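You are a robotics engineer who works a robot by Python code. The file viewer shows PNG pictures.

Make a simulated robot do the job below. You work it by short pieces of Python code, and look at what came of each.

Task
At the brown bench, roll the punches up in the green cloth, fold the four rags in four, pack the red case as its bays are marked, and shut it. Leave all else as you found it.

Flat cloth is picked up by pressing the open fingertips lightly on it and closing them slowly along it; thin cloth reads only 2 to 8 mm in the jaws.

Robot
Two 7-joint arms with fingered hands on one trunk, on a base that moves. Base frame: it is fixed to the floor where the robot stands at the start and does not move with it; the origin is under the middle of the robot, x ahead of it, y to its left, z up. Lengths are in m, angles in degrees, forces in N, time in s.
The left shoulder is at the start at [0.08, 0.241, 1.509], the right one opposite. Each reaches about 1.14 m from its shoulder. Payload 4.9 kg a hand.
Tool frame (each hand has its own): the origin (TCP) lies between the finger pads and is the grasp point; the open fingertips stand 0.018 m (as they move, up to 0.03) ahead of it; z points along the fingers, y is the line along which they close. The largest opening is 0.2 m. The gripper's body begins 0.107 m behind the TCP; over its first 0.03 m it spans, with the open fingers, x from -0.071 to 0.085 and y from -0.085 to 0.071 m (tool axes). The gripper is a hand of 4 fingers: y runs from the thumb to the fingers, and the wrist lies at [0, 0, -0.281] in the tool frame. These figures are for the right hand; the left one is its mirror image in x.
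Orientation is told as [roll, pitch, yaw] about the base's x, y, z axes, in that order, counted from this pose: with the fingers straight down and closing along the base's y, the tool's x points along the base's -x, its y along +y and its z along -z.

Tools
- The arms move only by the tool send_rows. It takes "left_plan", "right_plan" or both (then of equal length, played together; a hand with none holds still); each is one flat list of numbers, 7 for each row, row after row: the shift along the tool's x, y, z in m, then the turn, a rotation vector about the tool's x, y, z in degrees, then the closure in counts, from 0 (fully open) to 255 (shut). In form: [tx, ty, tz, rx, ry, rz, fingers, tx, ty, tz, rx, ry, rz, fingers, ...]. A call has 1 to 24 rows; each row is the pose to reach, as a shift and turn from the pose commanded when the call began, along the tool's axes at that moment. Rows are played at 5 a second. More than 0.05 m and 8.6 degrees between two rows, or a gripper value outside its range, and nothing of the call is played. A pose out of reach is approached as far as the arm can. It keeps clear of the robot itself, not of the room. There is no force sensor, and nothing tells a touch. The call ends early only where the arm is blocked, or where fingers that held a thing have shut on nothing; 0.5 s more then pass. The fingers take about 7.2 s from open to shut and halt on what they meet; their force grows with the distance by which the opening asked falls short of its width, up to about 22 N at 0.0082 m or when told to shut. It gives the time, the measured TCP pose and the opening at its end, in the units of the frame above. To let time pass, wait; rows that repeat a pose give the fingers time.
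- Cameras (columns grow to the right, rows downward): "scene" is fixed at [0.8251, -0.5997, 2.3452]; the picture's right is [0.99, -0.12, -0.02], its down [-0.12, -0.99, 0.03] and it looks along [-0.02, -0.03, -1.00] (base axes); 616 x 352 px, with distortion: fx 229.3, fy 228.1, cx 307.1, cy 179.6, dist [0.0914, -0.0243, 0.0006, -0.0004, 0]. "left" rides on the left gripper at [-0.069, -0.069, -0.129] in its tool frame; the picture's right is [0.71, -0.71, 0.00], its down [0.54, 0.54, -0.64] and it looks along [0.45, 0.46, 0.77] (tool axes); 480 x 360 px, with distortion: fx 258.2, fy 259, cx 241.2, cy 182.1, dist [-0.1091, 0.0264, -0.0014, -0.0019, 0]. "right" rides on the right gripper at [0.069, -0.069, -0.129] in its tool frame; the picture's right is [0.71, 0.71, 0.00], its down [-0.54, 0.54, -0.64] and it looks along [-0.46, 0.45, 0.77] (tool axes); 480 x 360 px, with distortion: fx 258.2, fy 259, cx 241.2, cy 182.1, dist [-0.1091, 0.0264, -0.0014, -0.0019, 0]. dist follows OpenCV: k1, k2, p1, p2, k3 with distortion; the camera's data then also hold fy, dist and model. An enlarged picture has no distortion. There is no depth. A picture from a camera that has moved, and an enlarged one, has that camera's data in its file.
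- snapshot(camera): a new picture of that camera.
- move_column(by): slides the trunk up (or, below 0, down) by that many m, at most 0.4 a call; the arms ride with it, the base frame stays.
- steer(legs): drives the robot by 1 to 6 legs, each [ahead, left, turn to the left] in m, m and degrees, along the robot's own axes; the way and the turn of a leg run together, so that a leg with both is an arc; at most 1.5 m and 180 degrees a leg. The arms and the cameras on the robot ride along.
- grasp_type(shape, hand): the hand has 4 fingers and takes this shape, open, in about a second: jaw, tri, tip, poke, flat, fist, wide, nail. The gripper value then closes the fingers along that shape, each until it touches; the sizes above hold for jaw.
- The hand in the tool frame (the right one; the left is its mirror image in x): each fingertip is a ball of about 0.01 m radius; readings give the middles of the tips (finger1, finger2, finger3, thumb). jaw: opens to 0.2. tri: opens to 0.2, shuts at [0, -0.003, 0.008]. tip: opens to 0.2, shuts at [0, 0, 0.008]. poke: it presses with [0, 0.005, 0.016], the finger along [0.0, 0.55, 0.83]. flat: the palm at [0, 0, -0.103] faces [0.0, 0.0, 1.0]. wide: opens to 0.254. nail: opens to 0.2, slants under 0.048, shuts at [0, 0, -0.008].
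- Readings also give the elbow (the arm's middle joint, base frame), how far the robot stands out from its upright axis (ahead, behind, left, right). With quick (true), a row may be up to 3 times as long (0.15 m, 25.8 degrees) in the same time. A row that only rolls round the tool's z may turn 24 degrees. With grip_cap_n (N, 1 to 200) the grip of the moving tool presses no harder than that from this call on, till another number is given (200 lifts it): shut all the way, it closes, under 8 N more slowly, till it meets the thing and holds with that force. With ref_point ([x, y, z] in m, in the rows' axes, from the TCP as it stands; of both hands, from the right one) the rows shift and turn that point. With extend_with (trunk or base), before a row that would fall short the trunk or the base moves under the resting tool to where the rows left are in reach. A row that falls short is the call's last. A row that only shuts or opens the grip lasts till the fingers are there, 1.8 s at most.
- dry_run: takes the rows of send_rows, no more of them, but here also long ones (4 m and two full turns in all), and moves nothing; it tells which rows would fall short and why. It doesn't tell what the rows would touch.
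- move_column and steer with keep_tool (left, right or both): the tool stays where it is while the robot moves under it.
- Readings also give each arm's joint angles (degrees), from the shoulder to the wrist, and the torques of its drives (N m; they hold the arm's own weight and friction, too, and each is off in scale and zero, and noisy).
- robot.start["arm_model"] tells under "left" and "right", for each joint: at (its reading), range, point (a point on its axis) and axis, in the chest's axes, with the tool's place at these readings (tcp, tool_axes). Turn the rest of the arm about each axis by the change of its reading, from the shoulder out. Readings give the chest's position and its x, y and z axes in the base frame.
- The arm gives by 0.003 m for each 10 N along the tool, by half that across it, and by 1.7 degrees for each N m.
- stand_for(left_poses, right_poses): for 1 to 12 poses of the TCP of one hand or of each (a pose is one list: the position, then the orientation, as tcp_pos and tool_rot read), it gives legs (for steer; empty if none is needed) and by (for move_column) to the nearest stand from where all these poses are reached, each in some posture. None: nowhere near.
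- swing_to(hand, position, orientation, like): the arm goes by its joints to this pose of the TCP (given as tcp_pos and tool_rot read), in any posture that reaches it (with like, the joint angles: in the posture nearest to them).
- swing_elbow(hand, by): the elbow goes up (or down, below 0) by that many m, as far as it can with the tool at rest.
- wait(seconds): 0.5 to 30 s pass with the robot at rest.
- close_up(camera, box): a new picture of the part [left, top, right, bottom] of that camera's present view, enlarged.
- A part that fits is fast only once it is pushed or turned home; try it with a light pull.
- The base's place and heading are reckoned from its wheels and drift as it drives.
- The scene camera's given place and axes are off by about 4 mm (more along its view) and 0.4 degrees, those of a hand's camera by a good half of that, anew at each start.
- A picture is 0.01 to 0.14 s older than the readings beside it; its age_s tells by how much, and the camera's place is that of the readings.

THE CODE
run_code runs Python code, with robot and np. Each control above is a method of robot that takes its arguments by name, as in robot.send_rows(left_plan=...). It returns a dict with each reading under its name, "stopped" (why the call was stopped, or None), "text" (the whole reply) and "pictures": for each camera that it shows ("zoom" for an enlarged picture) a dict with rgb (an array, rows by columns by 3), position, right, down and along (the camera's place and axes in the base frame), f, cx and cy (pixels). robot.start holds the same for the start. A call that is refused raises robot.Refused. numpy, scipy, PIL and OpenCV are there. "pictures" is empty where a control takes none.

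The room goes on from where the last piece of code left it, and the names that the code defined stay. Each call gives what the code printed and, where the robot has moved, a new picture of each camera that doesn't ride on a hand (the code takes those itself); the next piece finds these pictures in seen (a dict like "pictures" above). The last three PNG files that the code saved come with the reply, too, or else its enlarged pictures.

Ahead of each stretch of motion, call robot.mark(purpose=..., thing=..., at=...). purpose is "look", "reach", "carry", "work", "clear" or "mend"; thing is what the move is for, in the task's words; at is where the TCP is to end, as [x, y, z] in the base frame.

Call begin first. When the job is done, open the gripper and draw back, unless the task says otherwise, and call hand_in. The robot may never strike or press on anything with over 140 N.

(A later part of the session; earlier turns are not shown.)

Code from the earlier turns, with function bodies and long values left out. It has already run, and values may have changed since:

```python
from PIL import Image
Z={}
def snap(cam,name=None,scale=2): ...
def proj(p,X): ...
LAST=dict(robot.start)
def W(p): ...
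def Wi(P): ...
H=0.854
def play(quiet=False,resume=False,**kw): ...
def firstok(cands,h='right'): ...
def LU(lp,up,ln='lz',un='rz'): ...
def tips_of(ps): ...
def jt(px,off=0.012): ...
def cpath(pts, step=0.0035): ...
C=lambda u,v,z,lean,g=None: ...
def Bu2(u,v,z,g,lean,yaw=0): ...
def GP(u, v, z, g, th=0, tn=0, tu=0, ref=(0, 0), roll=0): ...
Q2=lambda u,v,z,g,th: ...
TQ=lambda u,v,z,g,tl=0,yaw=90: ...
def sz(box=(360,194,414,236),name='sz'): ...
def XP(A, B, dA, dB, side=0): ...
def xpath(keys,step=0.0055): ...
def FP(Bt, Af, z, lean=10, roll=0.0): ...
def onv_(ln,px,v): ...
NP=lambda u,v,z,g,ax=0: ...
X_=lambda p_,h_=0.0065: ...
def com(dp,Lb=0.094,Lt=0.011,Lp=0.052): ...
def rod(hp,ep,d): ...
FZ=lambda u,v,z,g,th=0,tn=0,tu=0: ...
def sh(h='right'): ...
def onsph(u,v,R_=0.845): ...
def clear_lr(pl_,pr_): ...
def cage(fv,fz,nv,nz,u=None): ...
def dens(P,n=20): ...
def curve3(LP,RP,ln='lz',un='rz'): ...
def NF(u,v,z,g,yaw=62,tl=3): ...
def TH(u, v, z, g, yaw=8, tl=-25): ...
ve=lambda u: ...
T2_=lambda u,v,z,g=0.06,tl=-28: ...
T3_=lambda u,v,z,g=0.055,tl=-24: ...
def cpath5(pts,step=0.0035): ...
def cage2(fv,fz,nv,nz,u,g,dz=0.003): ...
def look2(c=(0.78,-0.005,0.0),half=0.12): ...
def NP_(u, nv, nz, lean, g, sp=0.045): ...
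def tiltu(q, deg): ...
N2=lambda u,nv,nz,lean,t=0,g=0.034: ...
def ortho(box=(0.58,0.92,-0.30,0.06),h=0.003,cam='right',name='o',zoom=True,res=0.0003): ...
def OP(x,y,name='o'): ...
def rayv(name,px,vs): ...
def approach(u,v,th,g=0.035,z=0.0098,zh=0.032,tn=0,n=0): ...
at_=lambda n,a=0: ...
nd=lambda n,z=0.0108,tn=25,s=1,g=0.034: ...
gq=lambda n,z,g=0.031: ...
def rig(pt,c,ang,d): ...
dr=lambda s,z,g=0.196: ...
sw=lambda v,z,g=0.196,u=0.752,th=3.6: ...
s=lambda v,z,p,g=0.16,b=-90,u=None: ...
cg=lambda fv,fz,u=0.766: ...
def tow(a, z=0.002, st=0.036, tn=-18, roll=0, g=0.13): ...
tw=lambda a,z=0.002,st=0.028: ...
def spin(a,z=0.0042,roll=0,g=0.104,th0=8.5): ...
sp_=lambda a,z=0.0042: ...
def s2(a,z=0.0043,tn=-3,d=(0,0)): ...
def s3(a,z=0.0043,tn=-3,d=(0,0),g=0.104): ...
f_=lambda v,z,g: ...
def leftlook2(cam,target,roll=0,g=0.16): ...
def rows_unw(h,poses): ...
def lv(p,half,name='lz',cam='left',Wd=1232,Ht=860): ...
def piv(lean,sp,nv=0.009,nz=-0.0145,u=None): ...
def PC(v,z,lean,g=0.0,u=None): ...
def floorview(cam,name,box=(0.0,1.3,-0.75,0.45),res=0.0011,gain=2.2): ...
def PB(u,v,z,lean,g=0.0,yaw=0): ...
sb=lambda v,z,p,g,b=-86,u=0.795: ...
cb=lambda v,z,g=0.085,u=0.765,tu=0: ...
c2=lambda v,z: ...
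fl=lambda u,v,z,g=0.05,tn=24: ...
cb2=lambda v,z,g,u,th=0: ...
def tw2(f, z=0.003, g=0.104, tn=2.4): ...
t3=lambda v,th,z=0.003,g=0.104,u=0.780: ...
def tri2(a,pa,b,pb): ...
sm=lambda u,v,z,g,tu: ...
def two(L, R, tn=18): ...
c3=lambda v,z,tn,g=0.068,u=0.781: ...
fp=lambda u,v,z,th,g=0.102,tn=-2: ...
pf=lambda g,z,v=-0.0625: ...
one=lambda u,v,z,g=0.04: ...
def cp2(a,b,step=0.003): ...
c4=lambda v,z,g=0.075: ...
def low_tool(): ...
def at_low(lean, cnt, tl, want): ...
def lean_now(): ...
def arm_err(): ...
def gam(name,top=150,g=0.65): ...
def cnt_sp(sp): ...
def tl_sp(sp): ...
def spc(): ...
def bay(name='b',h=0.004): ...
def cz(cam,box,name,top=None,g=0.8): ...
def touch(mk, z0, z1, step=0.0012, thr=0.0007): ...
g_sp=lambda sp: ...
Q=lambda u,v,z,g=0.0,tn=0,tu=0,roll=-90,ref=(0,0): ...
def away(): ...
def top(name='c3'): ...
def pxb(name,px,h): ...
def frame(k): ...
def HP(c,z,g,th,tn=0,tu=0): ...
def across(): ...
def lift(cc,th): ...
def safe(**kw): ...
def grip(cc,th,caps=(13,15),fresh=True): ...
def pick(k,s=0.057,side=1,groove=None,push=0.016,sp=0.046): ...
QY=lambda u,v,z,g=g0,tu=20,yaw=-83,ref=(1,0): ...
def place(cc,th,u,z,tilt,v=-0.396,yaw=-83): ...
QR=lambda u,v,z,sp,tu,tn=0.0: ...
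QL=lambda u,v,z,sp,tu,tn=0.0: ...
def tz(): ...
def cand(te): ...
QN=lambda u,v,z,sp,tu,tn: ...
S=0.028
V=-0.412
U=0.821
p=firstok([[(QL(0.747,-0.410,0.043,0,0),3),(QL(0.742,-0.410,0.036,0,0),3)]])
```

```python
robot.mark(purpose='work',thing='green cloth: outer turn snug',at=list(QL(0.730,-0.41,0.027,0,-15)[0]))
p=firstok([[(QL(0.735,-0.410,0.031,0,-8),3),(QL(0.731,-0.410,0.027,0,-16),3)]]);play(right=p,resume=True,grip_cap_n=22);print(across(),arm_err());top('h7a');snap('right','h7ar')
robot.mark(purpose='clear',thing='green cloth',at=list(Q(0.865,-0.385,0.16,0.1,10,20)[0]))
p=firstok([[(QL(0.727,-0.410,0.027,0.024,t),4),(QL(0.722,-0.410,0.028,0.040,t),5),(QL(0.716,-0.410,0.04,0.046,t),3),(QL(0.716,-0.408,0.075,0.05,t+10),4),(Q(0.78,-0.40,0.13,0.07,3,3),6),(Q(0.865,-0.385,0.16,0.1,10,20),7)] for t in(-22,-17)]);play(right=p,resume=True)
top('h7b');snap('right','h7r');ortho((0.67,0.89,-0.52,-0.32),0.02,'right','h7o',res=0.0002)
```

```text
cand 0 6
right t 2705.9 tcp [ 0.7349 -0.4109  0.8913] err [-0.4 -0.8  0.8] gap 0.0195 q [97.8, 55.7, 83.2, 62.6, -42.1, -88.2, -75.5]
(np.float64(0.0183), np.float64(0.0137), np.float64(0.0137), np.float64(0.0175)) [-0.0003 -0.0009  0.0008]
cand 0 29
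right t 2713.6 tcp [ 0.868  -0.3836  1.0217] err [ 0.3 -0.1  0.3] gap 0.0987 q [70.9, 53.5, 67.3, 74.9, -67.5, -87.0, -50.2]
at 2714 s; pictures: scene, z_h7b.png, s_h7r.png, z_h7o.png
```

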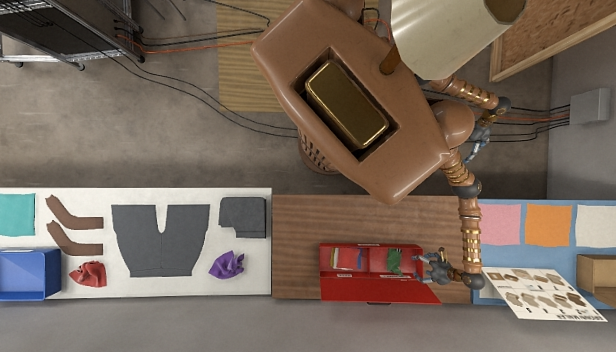

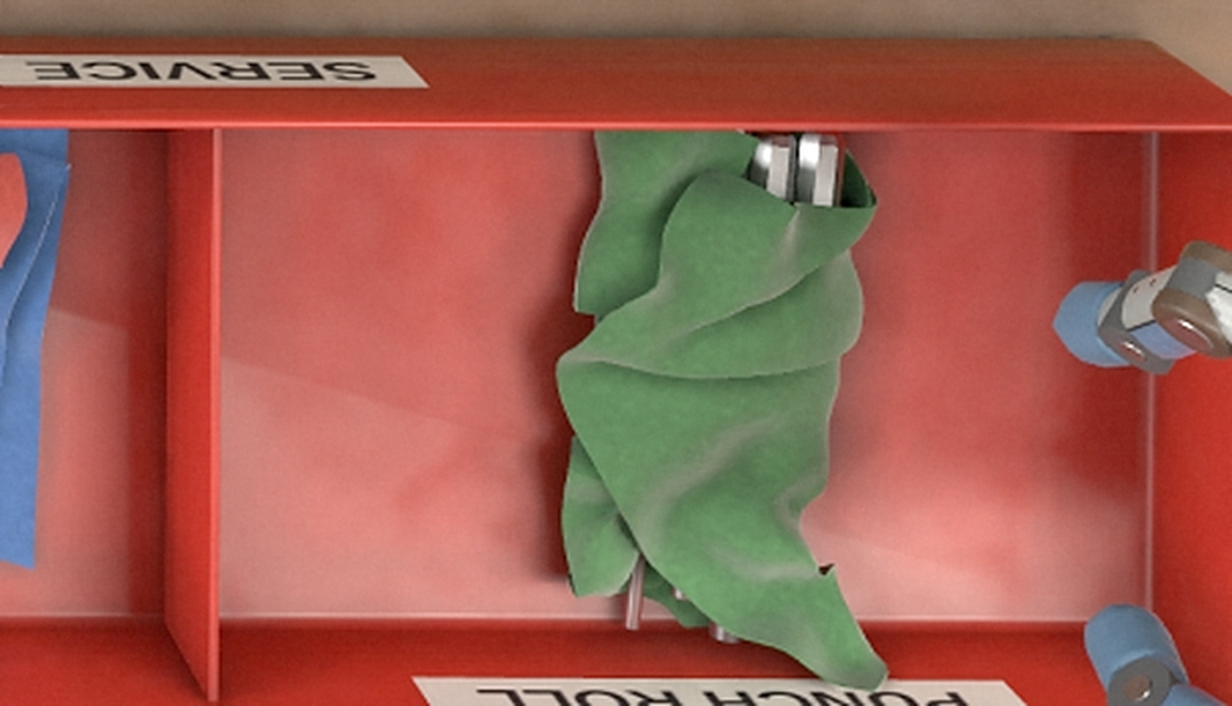

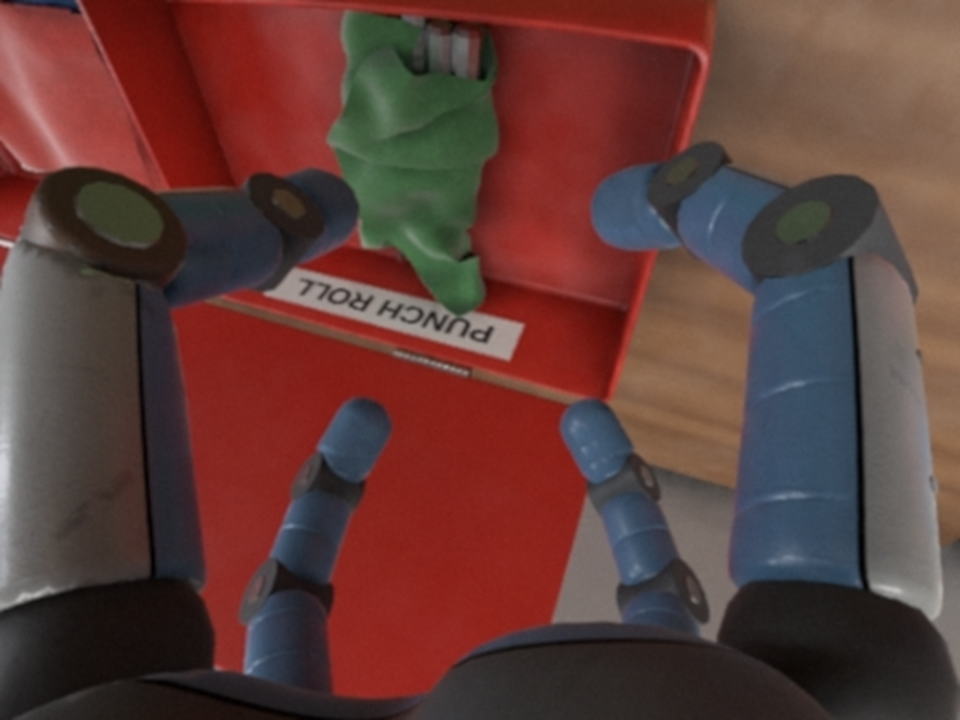

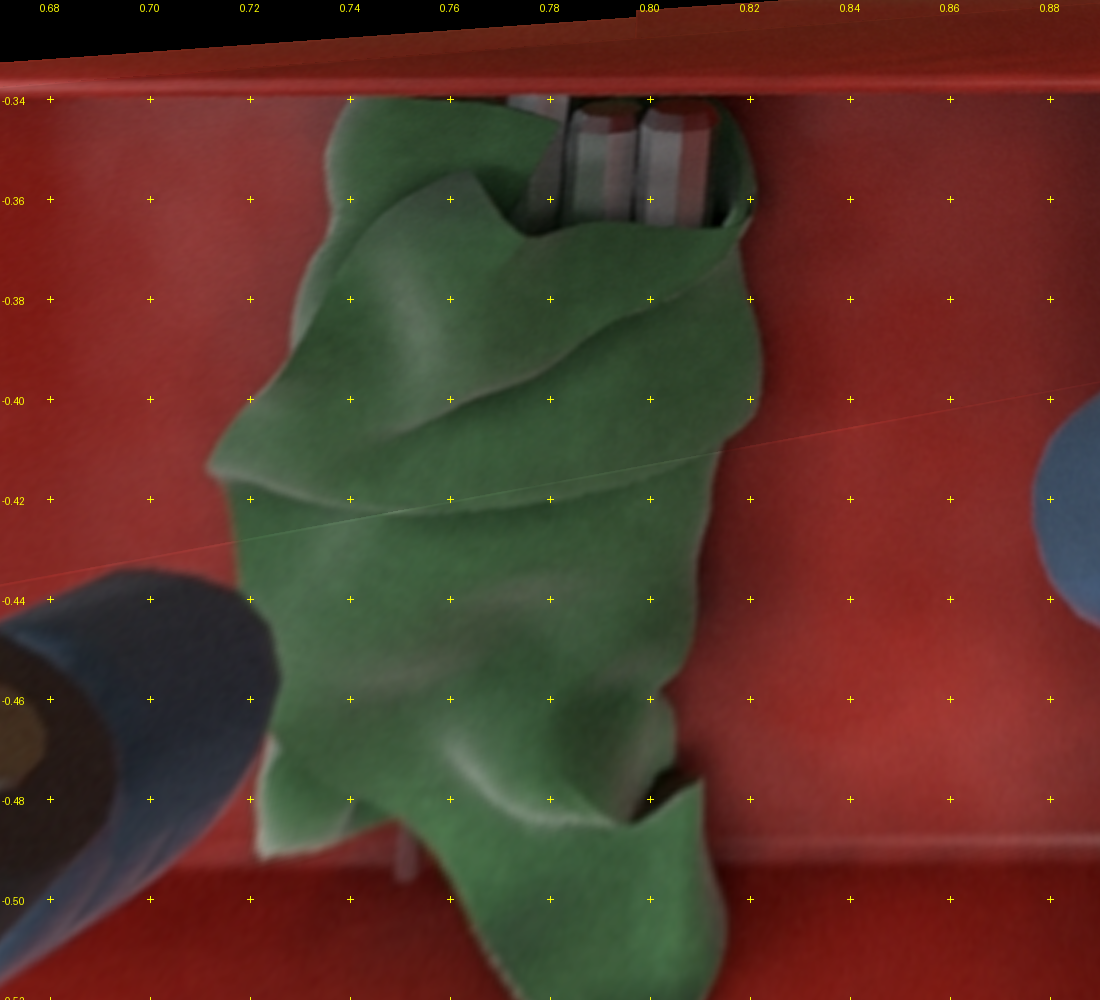

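```python
robot.mark(purpose='work',thing='punch roll: feed the inner turn tight',at=list(QL(0.771,-0.406,0.030,0.063,-32)[0]))
S=0.063;V=-0.4065
for t in(-34,-30,-26):
    p=firstok([[(Q(0.78,-0.40,0.125,g_sp(0.07),3,3),6),(QL(0.702,V,0.07,S,-14),6),(QL(0.700,V,0.03,S,t+6),4),(QL(0.703,V,0.0135,S,t+4),4),(QL(0.728,V,0.0138,S,t),6),(QL(0.749,V,0.0145,S,t),7)]])
    if p:break
play(right=p[:-7],resume=True,grip_cap_n=22);print(t,across(),arm_err());snap('right','i1ar')
play(right=p[-7:],resume=True);print(across(),arm_err());snap('right','i1br')
p=firstok([[(QL(0.751,V,0.021,S,t),3),(QL(0.756,V,0.027,S,t),3),(QL(0.764,V,0.0305,S,t),3),(QL(0.772,V,0.0305,S,t),3)]])
play(right=p,resume=True);print(across(),arm_err());snap('right','i1cr')
robot.mark(purpose='clear',thing='punch roll',at=list(Q(0.865,-0.385,0.16,0.1,10,20)[0]))
p=firstok([[(QL(0.764,V,0.039,S,t),2),(QL(0.752,V,0.058,S,t+6),3),(QL(0.755,V,0.09,S,-10),4),(Q(0.83,-0.395,0.135,0.08,5,8),4),(Q(0.865,-0.385,0.16,0.1,10,20),5)]]);play(right=p,resume=True)
top('i1b');snap('right','i1r');ortho((0.67,0.89,-0.52,-0.32),0.02,'right','i1o',res=0.0002)
```

```text
cand 0 33
right t 2719.7 tcp [ 0.749  -0.4067  0.8923] err [-0.6 -0.1  0.3] gap 0.0693 q [104.7, 57.2, 89.8, 57.9, -33.4, -94.0, -82.4]
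-34 (np.float64(0.0629), np.float64(0.0636), np.float64(0.0634), np.float64(0.0648)) [-0.0006 -0.0002  0.0003]
right t 2721.6 tcp [ 0.7692 -0.4068  0.8935] err [-1.5 -0.1  0.8] gap 0.0708 q [102.6, 57.2, 89.8, 58.4, -33.0, -93.5, -80.9]
(np.float64(0.0629), np.float64(0.0636), np.float64(0.0634), np.float64(0.0648)) [-0.0015 -0.0003  0.0008]
cand 0 12
right t 2724.3 tcp [ 0.7937 -0.4067  0.9085] err [ 0.1 -0.2 -0.2] gap 0.0678 q [99.6, 58.6, 91.0, 61.1, -33.7, -94.2, -80.2]
(np.float64(0.0633), np.float64(0.063), np.float64(0.0634), np.float64(0.0641)) [ 0.0001 -0.0002 -0.0002]
cand 0 18
right t 2728.4 tcp [ 0.8678 -0.3835  1.0218] err [0.1 0.1 0.4] gap 0.1002 q [70.5, 53.6, 67.8, 75.5, -67.6, -86.6, -50.4]
at 2728 s; pictures: scene, z_i1b.png, s_i1r.png, z_i1o.png
```

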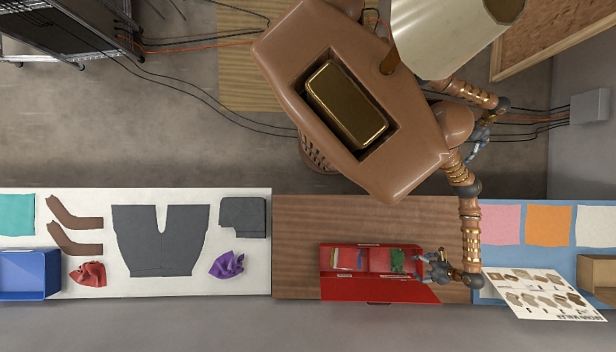

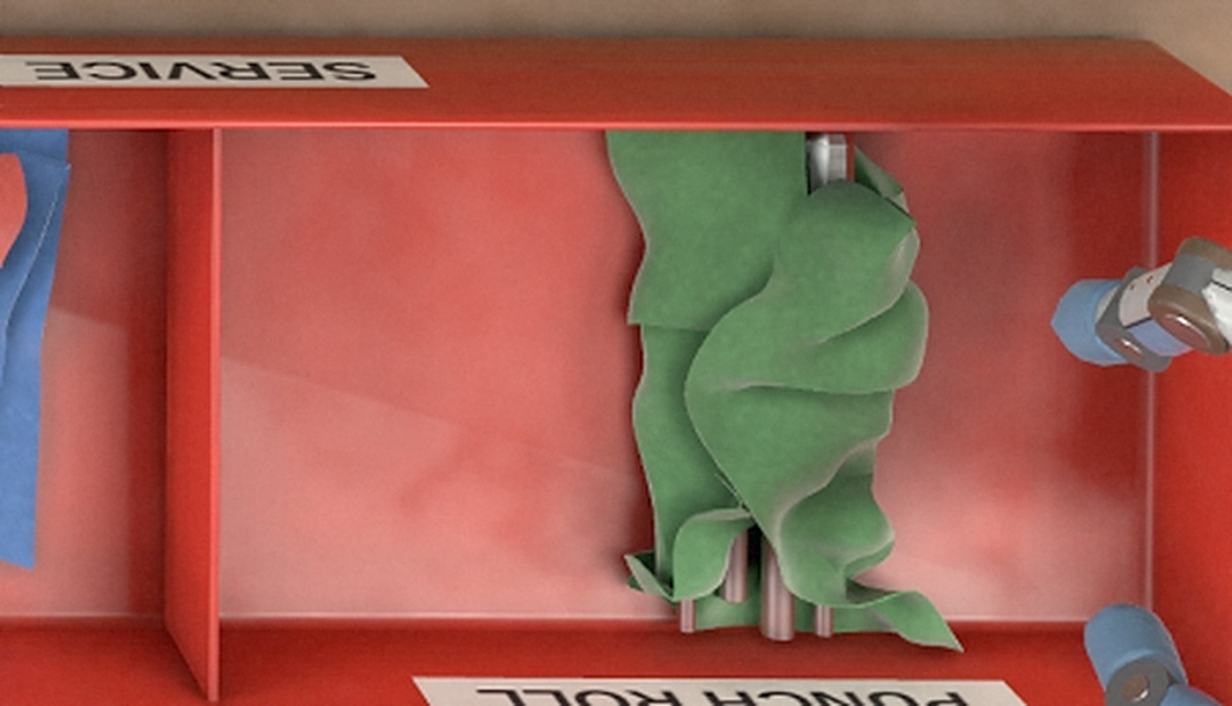

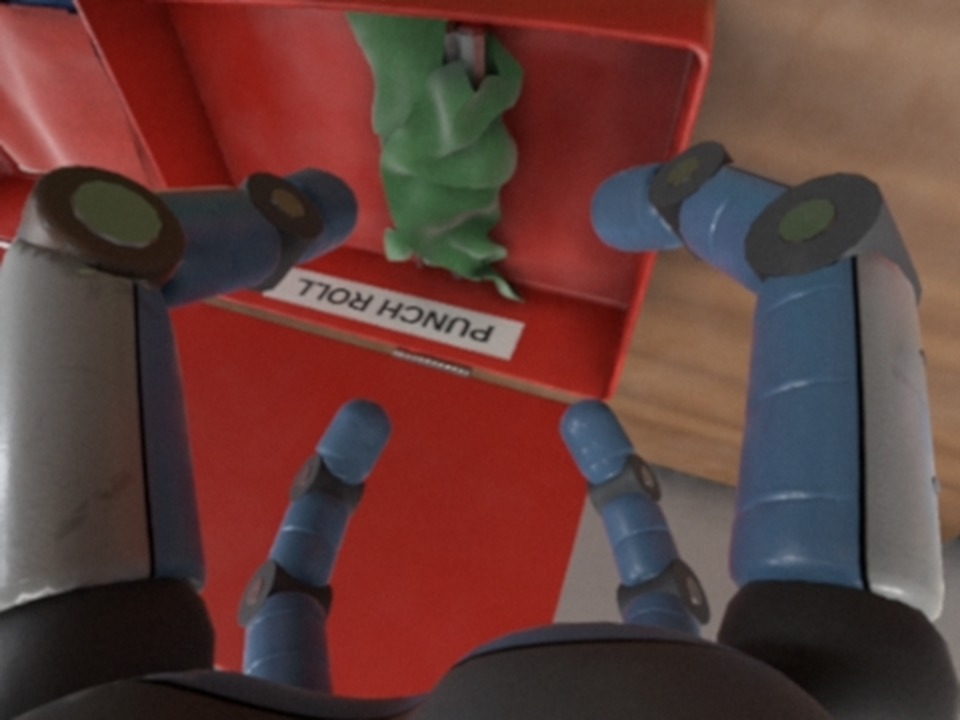

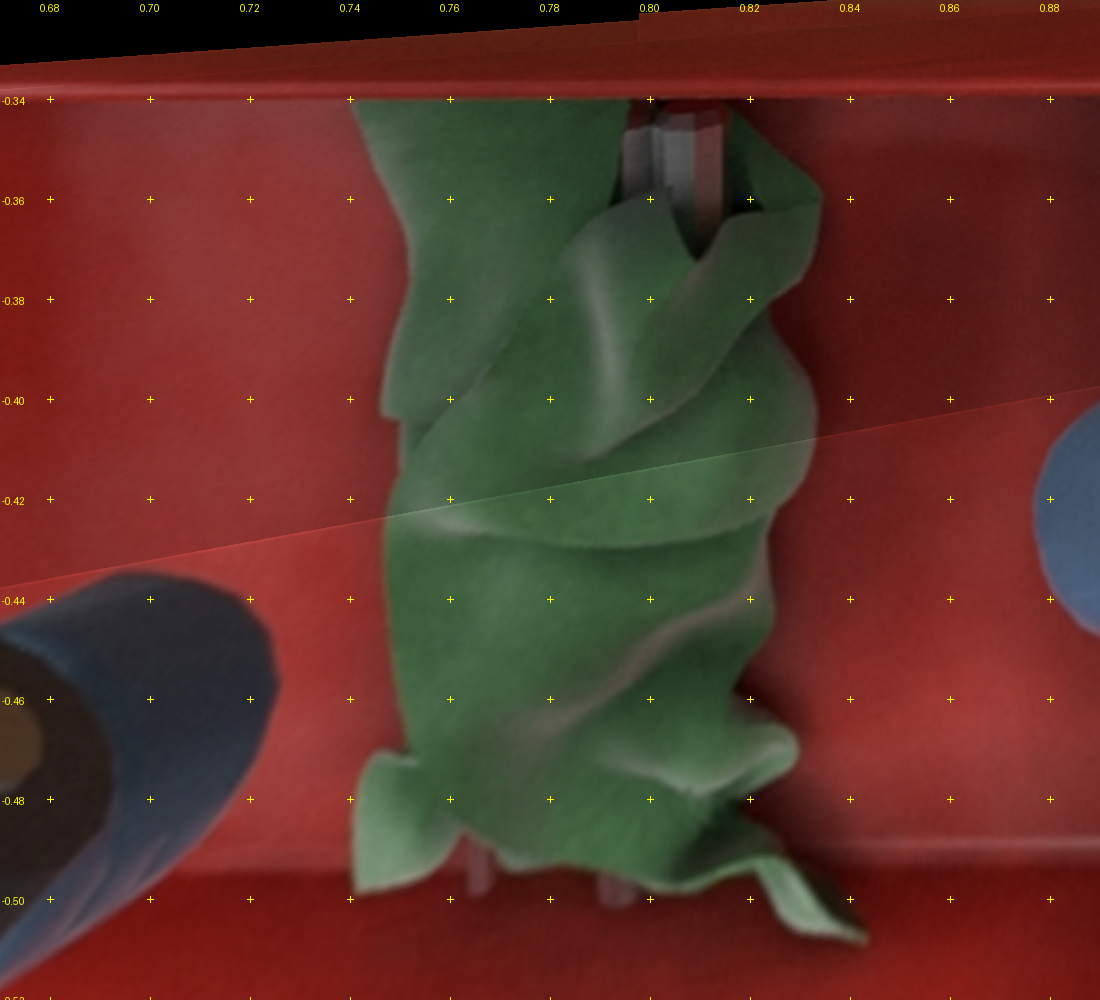

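```python
robot.mark(purpose='work',thing='punch roll: feed the inner turn tight',at=list(QL(0.776,-0.404,0.030,0.07,-35)[0]))
S=0.07;V=-0.404
for t in(-36,-32):
    p=firstok([[(Q(0.79,-0.40,0.125,g_sp(0.075),3,3),5),(QL(0.722,V,0.07,S,-18),6),(QL(0.722,V,0.03,S,t+3),4),(QL(0.728,V,0.0138,S,t),4),(QL(0.743,V,0.0140,S,t),4),(QL(0.757,V,0.0145,S,t),5)]])
    if p:break
play(right=p,resume=True,grip_cap_n=22);print(t,across(),arm_err());snap('right','i2ar')
p=firstok([[(QL(0.759,V,0.021,S,t),3),(QL(0.764,V,0.027,S,t),3),(QL(0.771,V,0.0305,S,t),3),(QL(0.778,V,0.0305,S,t),2)]])
play(right=p,resume=True);print(across(),arm_err());snap('right','i2cr')
robot.mark(purpose='reach',thing='punch roll: right side',at=list(QR(0.85,-0.41,0.08,0.063,8)[0]))
p=firstok([[(QL(0.771,V,0.039,S,t),2),(QL(0.760,V,0.058,S,t+6),3),(QL(0.763,V,0.09,S,-10),4),(Q(0.83,-0.395,0.135,0.08,5,8),4),(Q(0.865,-0.385,0.16,0.1,10,20),5)]]);play(right=p,resume=True)
top('i2b');snap('right','i2r');ortho((0.67,0.89,-0.52,-0.32),0.02,'right','i2o',res=0.0002)
```

```text
cand 0 28
right t 2734.9 tcp [ 0.7796 -0.4043  0.8957] err [-1.  -0.2  0.2] gap 0.0792 q [102.1, 58.2, 92.4, 59.0, -33.5, -93.9, -82.4]
-36 (np.float64(0.0711), np.float64(0.0707), np.float64(0.0704), np.float64(0.0716)) [-0.001  -0.0003  0.0002]
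cand 0 11
right t 2737.5 tcp [ 0.802  -0.4043  0.9119] err [ 0.3 -0.3  0.4] gap 0.0804 q [99.2, 59.0, 92.3, 61.6, -33.0, -95.0, -81.0]
(np.float64(0.0709), np.float64(0.0707), np.float64(0.0704), np.float64(0.0716)) [ 0.0004 -0.0003  0.0004]
cand 0 18
right t 2741.8 tcp [ 0.8672 -0.3838  1.0217] err [-0.6 -0.2  0.3] gap 0.099 q [70.8, 53.9, 67.9, 74.9, -68.1, -86.7, -50.4]
at 2742 s; pictures: scene, z_i2b.png, s_i2r.png, z_i2o.png
```

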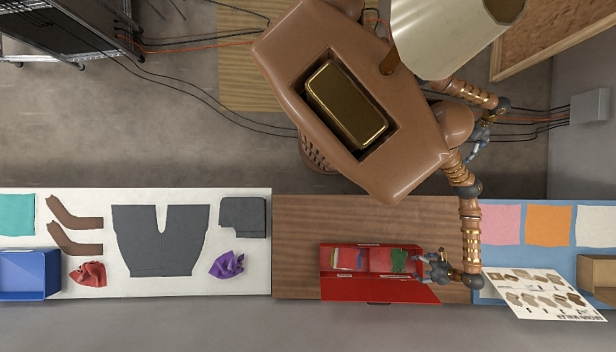

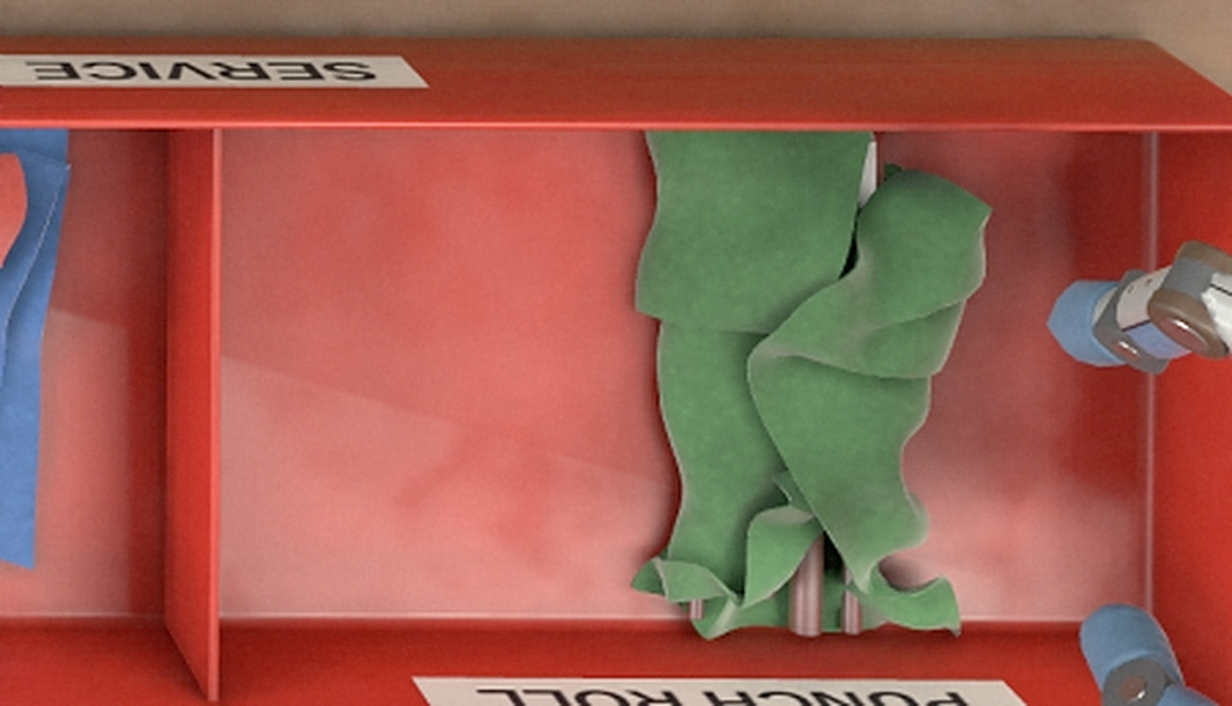

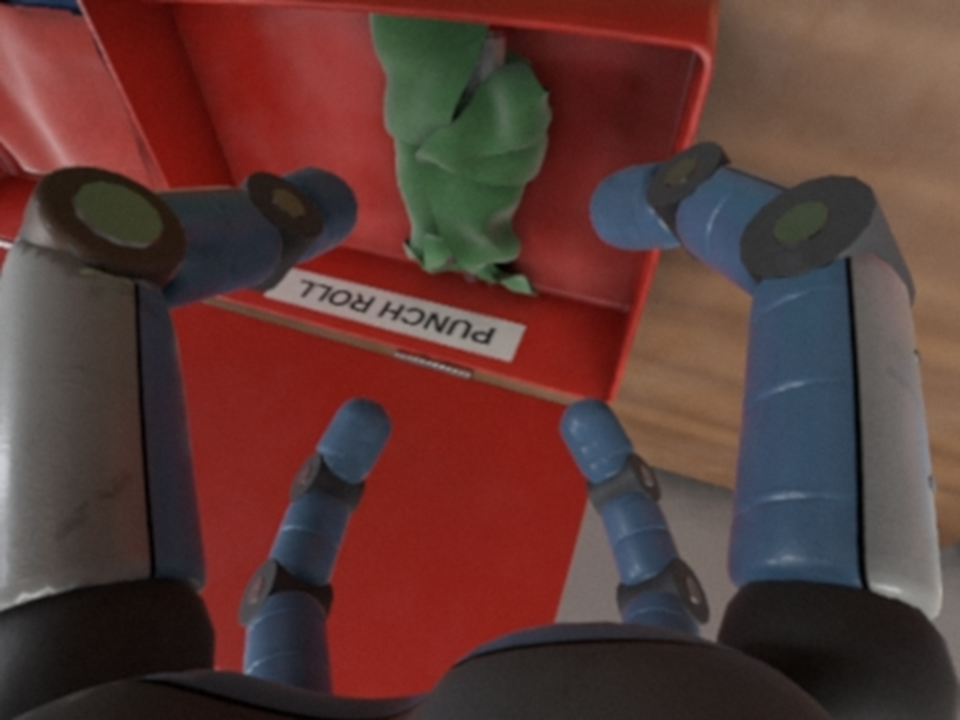

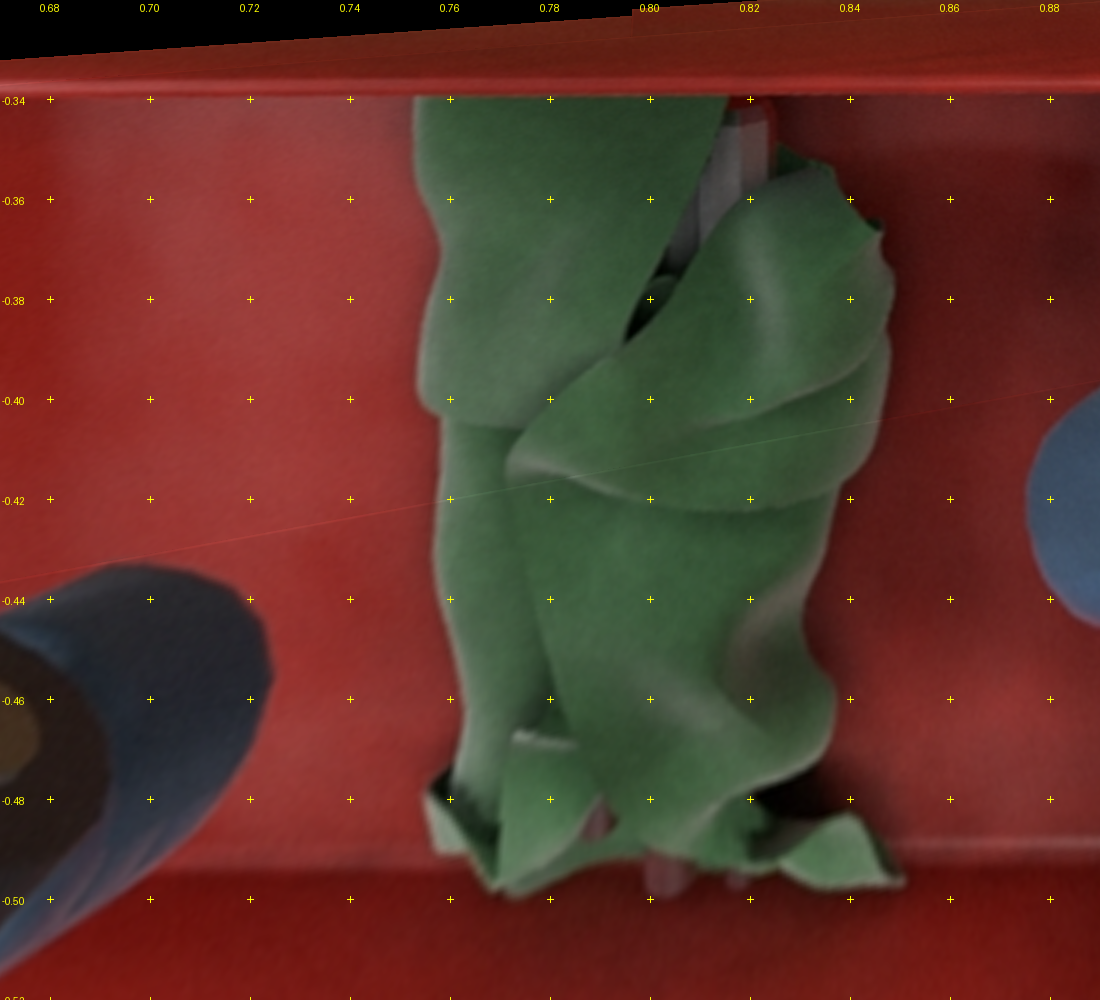

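```python
robot.mark(purpose='work',thing='punch roll: stroke the outer turn snug',at=list(QR(0.797,-0.4115,0.035,0.067,25)[0]))
S=0.067;V=-0.4115
p=firstok([[(QR(0.852,V,0.09,S,8),6),(QR(0.851,V,0.045,S,12),4),(QR(0.850,V,0.024,S,15),4),(QR(0.838,V,0.0245,S,20),4),(QR(0.829,V,0.0315,S,22),3),(QR(0.818,V,0.0350,S,24),3),(QR(0.797,V,0.0350,S,25),5)]])
play(right=p[:-11],resume=True,grip_cap_n=22);print(across(),arm_err());snap('right','i3ar')
play(right=p[-11:],resume=True);print(across(),arm_err());snap('right','i3cr')
robot.mark(purpose='clear',thing='punch roll',at=list(Q(0.865,-0.385,0.16,0.1,10,20)[0]))
p=firstok([[(QR(0.792,V,0.055,S,24),3),(QR(0.81,V+0.005,0.095,S,18),4),(Q(0.865,-0.385,0.16,0.1,10,20),8)]]);play(right=p,resume=True)
top('i3b');snap('right','i3r');ortho((0.67,0.89,-0.52,-0.32),0.02,'right','i3o',res=0.0002)
```

```text
cand 0 29
right t 2745.9 tcp [ 0.8093 -0.4123  0.8975] err [-0.1 -0.8  0. ] gap 0.0756 q [88.6, 54.9, 68.7, 47.6, -70.4, -80.7, -41.8]
(np.float64(0.0675), np.float64(0.0675), np.float64(0.0675), np.float64(0.0668)) [ 0.     -0.0008  0.    ]
right t 2748.7 tcp [ 0.77   -0.4115  0.9099] err [ 0.   0.  -0.5] gap 0.0756 q [88.7, 53.2, 66.6, 50.7, -72.6, -82.1, -43.6]
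(np.float64(0.0675), np.float64(0.0674), np.float64(0.068), np.float64(0.0668)) [ 0.      0.     -0.0005]
cand 0 15
right t 2752.2 tcp [ 0.8678 -0.3838  1.0219] err [ 0.1 -0.2  0.5] gap 0.0993 q [70.5, 54.0, 68.2, 75.1, -68.2, -86.4, -50.4]
at 2752 s; pictures: scene, z_i3b.png, s_i3r.png, z_i3o.png
```

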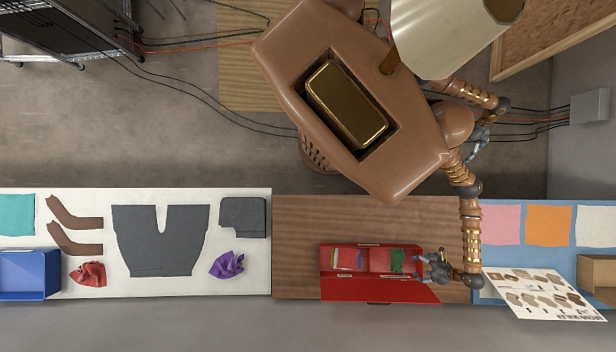

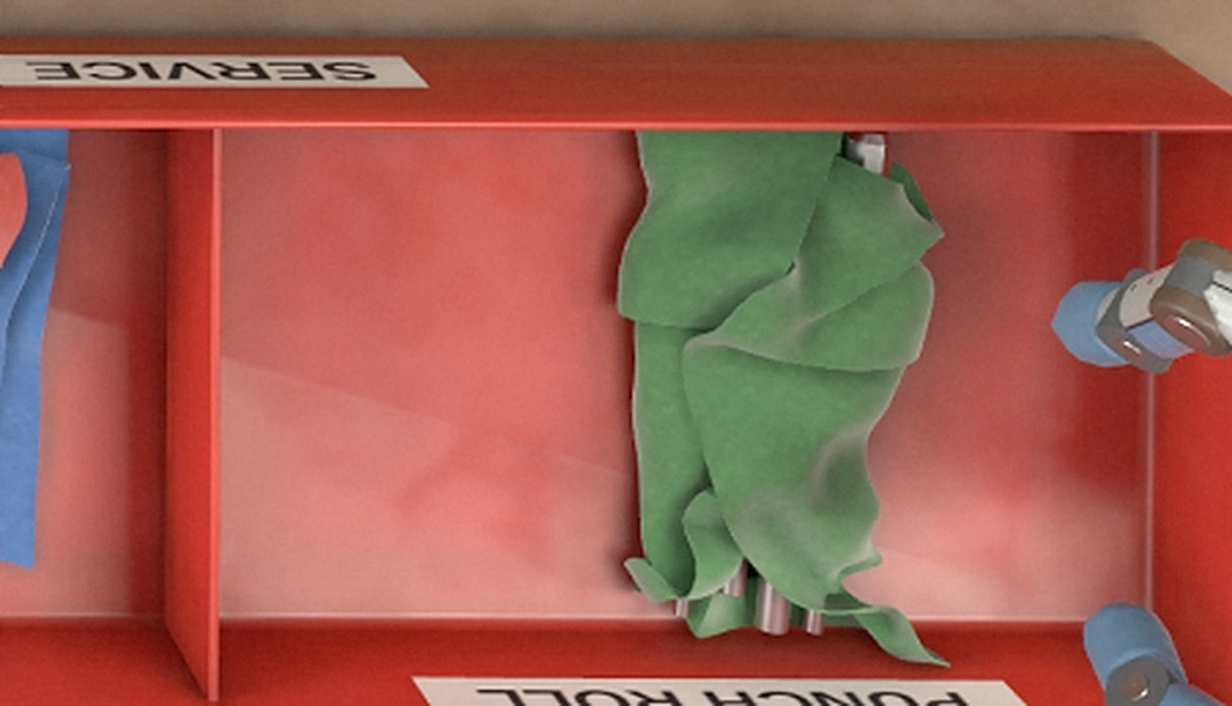

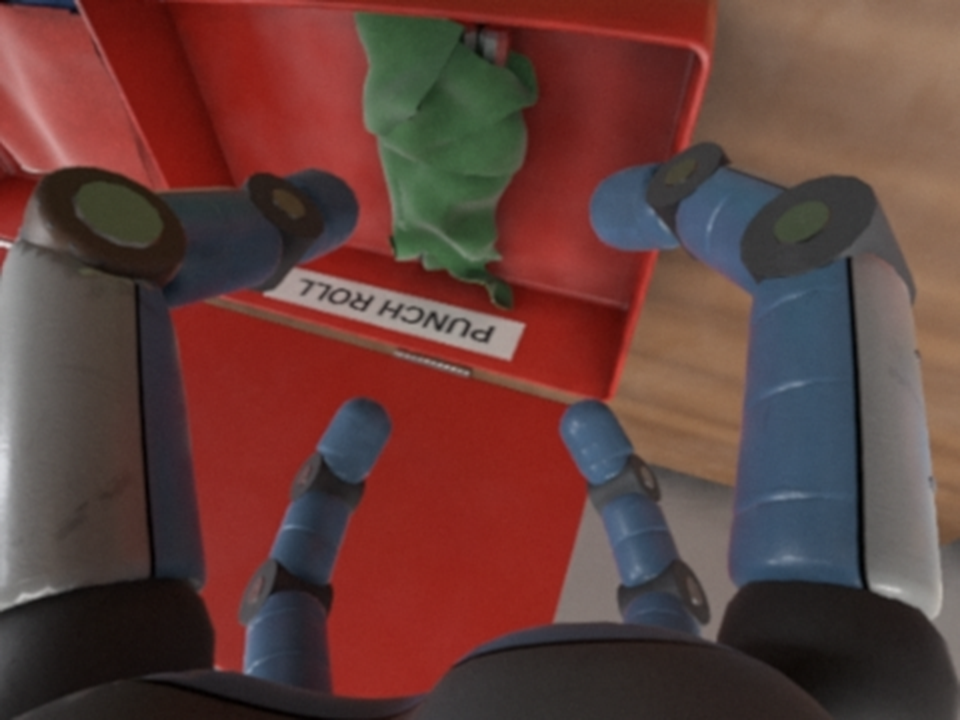

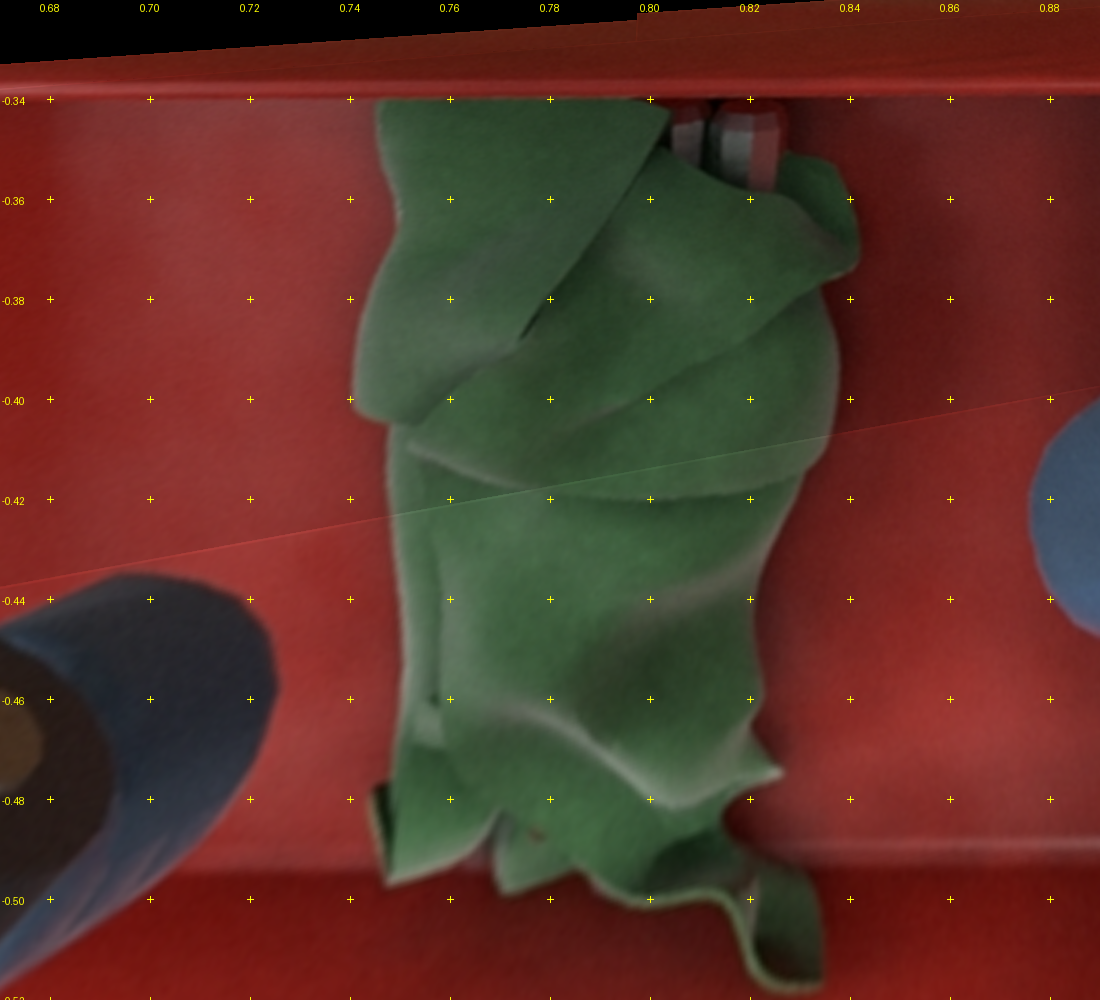

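```python
cz('scene',(312,232,448,310),'j1',200)
cz('scene',(316,240,376,275),'j2',200)
snap('left','j3')
for k in['left_tcp_pos','right_tcp_pos']:print(k,Wi(np.array(LAST[k])))
print(LAST['text'])
print(robot.start['arm_model']['right'].keys() if isinstance(robot.start['arm_model']['right'],dict) else robot.start['arm_model']['right'])
```

```text
left_tcp_pos [1.0859 0.2854 0.9912]
right_tcp_pos [ 0.8678 -0.3838  1.0219]
time_s: 2752.2
left_tcp_pos: [1.6997, -0.5618, 0.9912]
left_tool_rot: [1.7, 36.0, 80.8]
left_finger_gap: 0.159
left_shape: jaw
left_fingertips: [[-0.0896, -0.0001, 0.007], [0.0001, 0.0902, 0.0081], [0.0899, 0.0002, 0.0072], [0.0003, -0.0888, 0.0082]]
left_joint angles: [-48.5, 59.3, -33.9, 27.7, 64.9, -74.9, -169.0]
left_joint torques: [-0.62, 45.69, 4.65, 15.96, 0.88, 0.21, 0.07]
left_elbow: [1.361, -0.225, 1.307]
right_tcp_pos: [1.4049, -1.2009, 1.0219]
right_tool_rot: [-7.7, -21.0, -138.7]
right_finger_gap: 0.0993
right_shape: jaw
right_fingertips: [[0.059, -0.0003, 0.0079], [0.0003, 0.0595, 0.0082], [-0.0592, -0.0007, 0.0079], [-0.0009, -0.0597, 0.0085]]
right_joint angles: [70.5, 54.0, 68.2, 75.1, -68.2, -86.4, -50.4]
right_joint torques: [-0.25, 31.21, -10.28, 6.1, -0.79, -0.02, 0.01]
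right_elbow: [1.538, -0.748, 1.255]
right joints allow a turn about the tool's z of: [220.0, -130.0]
trunk travel left (down, up): [-0.524, 0.316]
robot x, y, heading: [1.0503, -0.3562, 35.8]
stands out: [0.6, 0.3, 0.34, 1.0]
chest position: [1.0568, -0.3602, 1.5055]
chest axes: [[0.8114, 0.5845, -0.0023], [-0.5845, 0.8114, 0.0049], [0.0047, -0.0026, 1.0]]
dict_keys(['at', 'range', 'point', 'axis', 'slides', 'tcp', 'tool_axes'])
at 2752 s; pictures: z_j1.png, z_j2.png, s_j3.png
```

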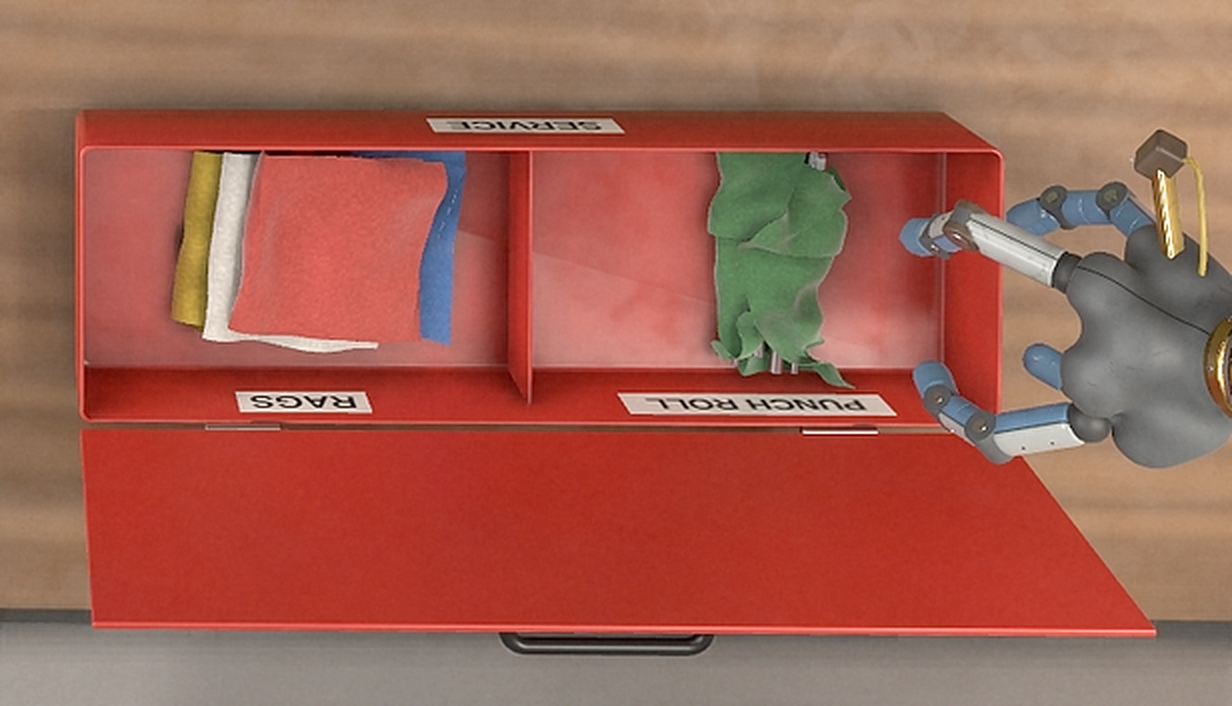

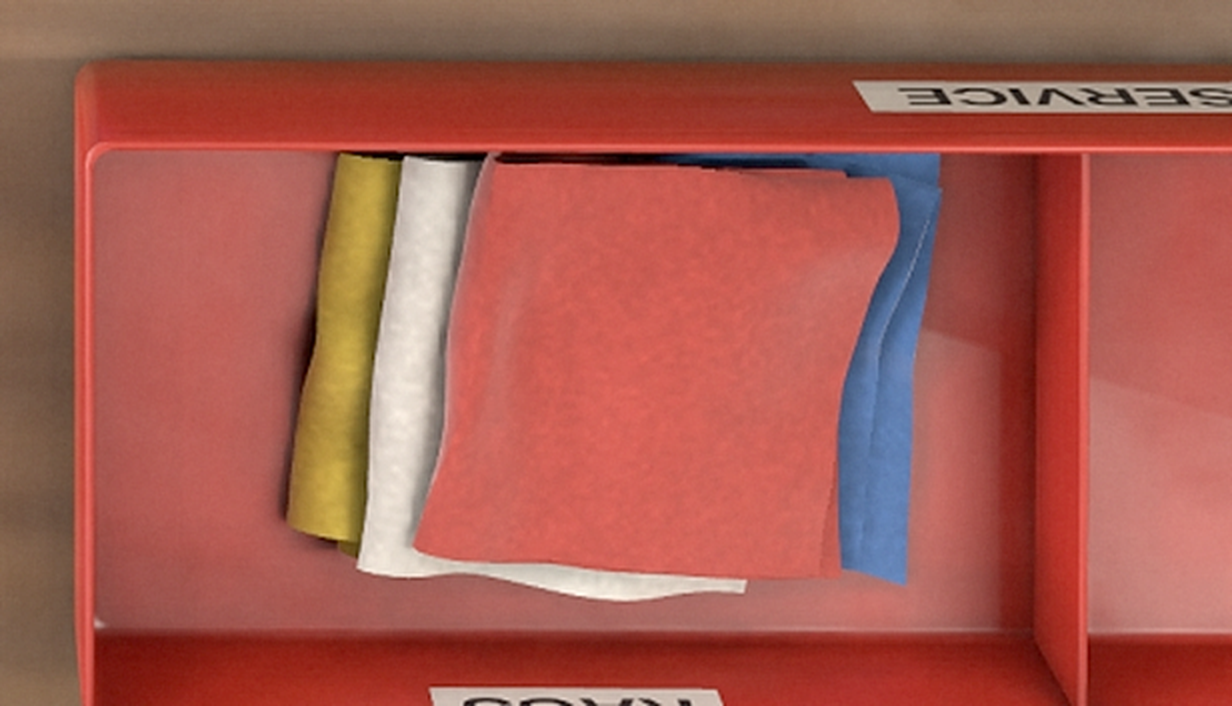

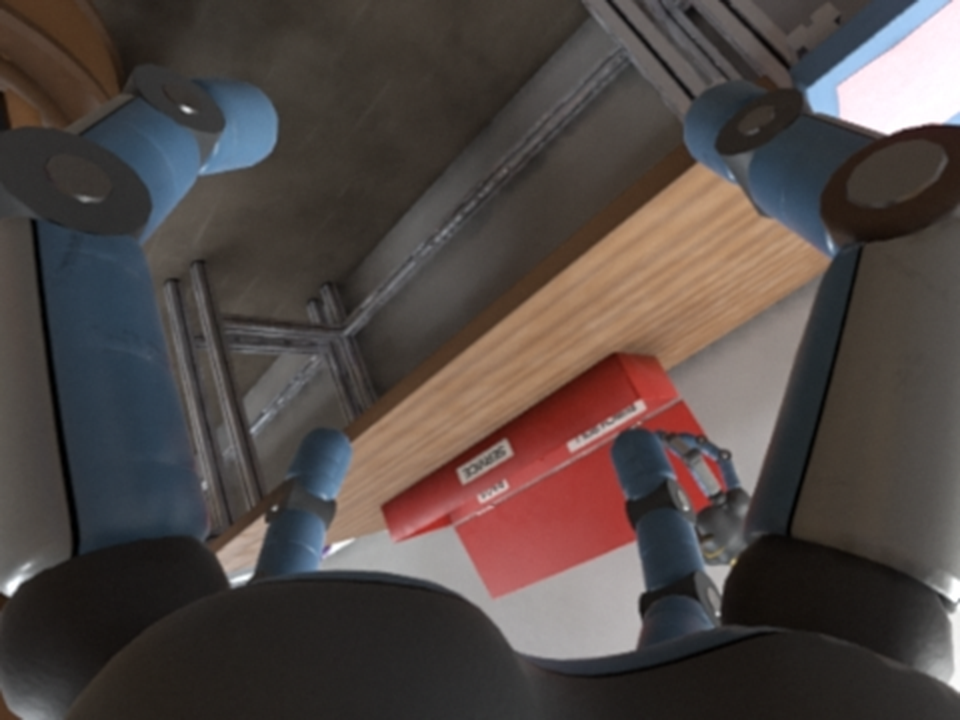

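```python
UL=0.745
QF=lambda v,z,sp,tn,u=UL:Q(u,v,z,g_sp(sp),tn,0,-90,(0,-1))
QNp=lambda v,z,sp,tn,u=UL:Q(u,v,z,g_sp(sp),tn,0,-90,(0,1))
robot.mark(purpose='reach',thing='lid of the red case',at=list(QF(-0.553,0.262,0.05,35)[0]))
for tn0 in(33,37,42):
    p=firstok([[(Q(0.83,-0.395,0.235,0.1,tn0-8,11),4),(QF(-0.48,0.325,0.08,tn0,0.78),4),(QF(-0.562,0.325,0.08,tn0),4)]])
    if p:break
print(tn0)
play(right=p,resume=True,grip_cap_n=12)
snap('right','k1r');cz('scene',(312,232,448,310),'k1s',200)
pic=Z['k1r']
im=Image.fromarray(pic['rgb']).resize((1200,900),Image.LANCZOS)
from PIL import ImageDraw
d=ImageDraw.Draw(im)
for (v,z,c) in[(-0.530,0.283,'yellow'),(-0.503,0.092,'cyan'),(-0.318,0.091,'white')]:
    for u in np.arange(0.60,0.93,0.02):
        X=W(np.array([u,v,z+H]))
        if (X-pic['position'])@pic['along']>0.02:
            x,y=proj(pic,X)[0]*2.5;d.ellipse([x-3,y-3,x+3,y+3],fill=c)
im.save('k1m.png')
zs=Z['k1s']
def ray(p,x,y):
    r=p['along']+(x-p['cx'])/p['f']*p['right']+(y-p['cy'])/p.get('fy',p['f'])*p['down'];return r
k=zs['rgb'].shape[1]/1232
for nm,(x,y),zz in[('edgeL',(92,624),(0.275,0.283,0.29)),('edgeR',(1157,631),(0.275,0.283,0.29)),('hinge',(840,432),(0.092,)),('rimFL',(78,147),(0.091,)),('rimFR',(1003,150),(0.091,)),('rimF',(750,147),(0.091,))]:
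    r=ray(zs,x*k,y*k)
    print(nm,[(Wi(zs['position']+r*(z+H-zs['position'][2])/r[2])+[0.023,-0.0035,-H]).round(4).tolist() for z in zz])
```

```text
cand 0 12
33
right t 2755.0 tcp [ 0.7443 -0.5248  1.1637] err [-0.8 -0.6 -0.2] gap 0.0942 q [84.3, 60.9, 69.2, 88.5, -42.6, -78.6, -74.3]
edgeL [[0.2985, -0.5395, 0.275], [0.2981, -0.535, 0.283], [0.2978, -0.5311, 0.29]]
edgeR [[0.9173, -0.5386, 0.275], [0.9129, -0.5341, 0.283], [0.909, -0.5302, 0.29]]
hinge [[0.8061, -0.5073, 0.092]]
rimFL [[0.2969, -0.3173, 0.091]]
rimFR [[0.9118, -0.3166, 0.091]]
rimF [[0.7445, -0.3154, 0.091]]
at 2755 s; pictures: scene, s_k1r.png, z_k1s.png, k1m.png
```

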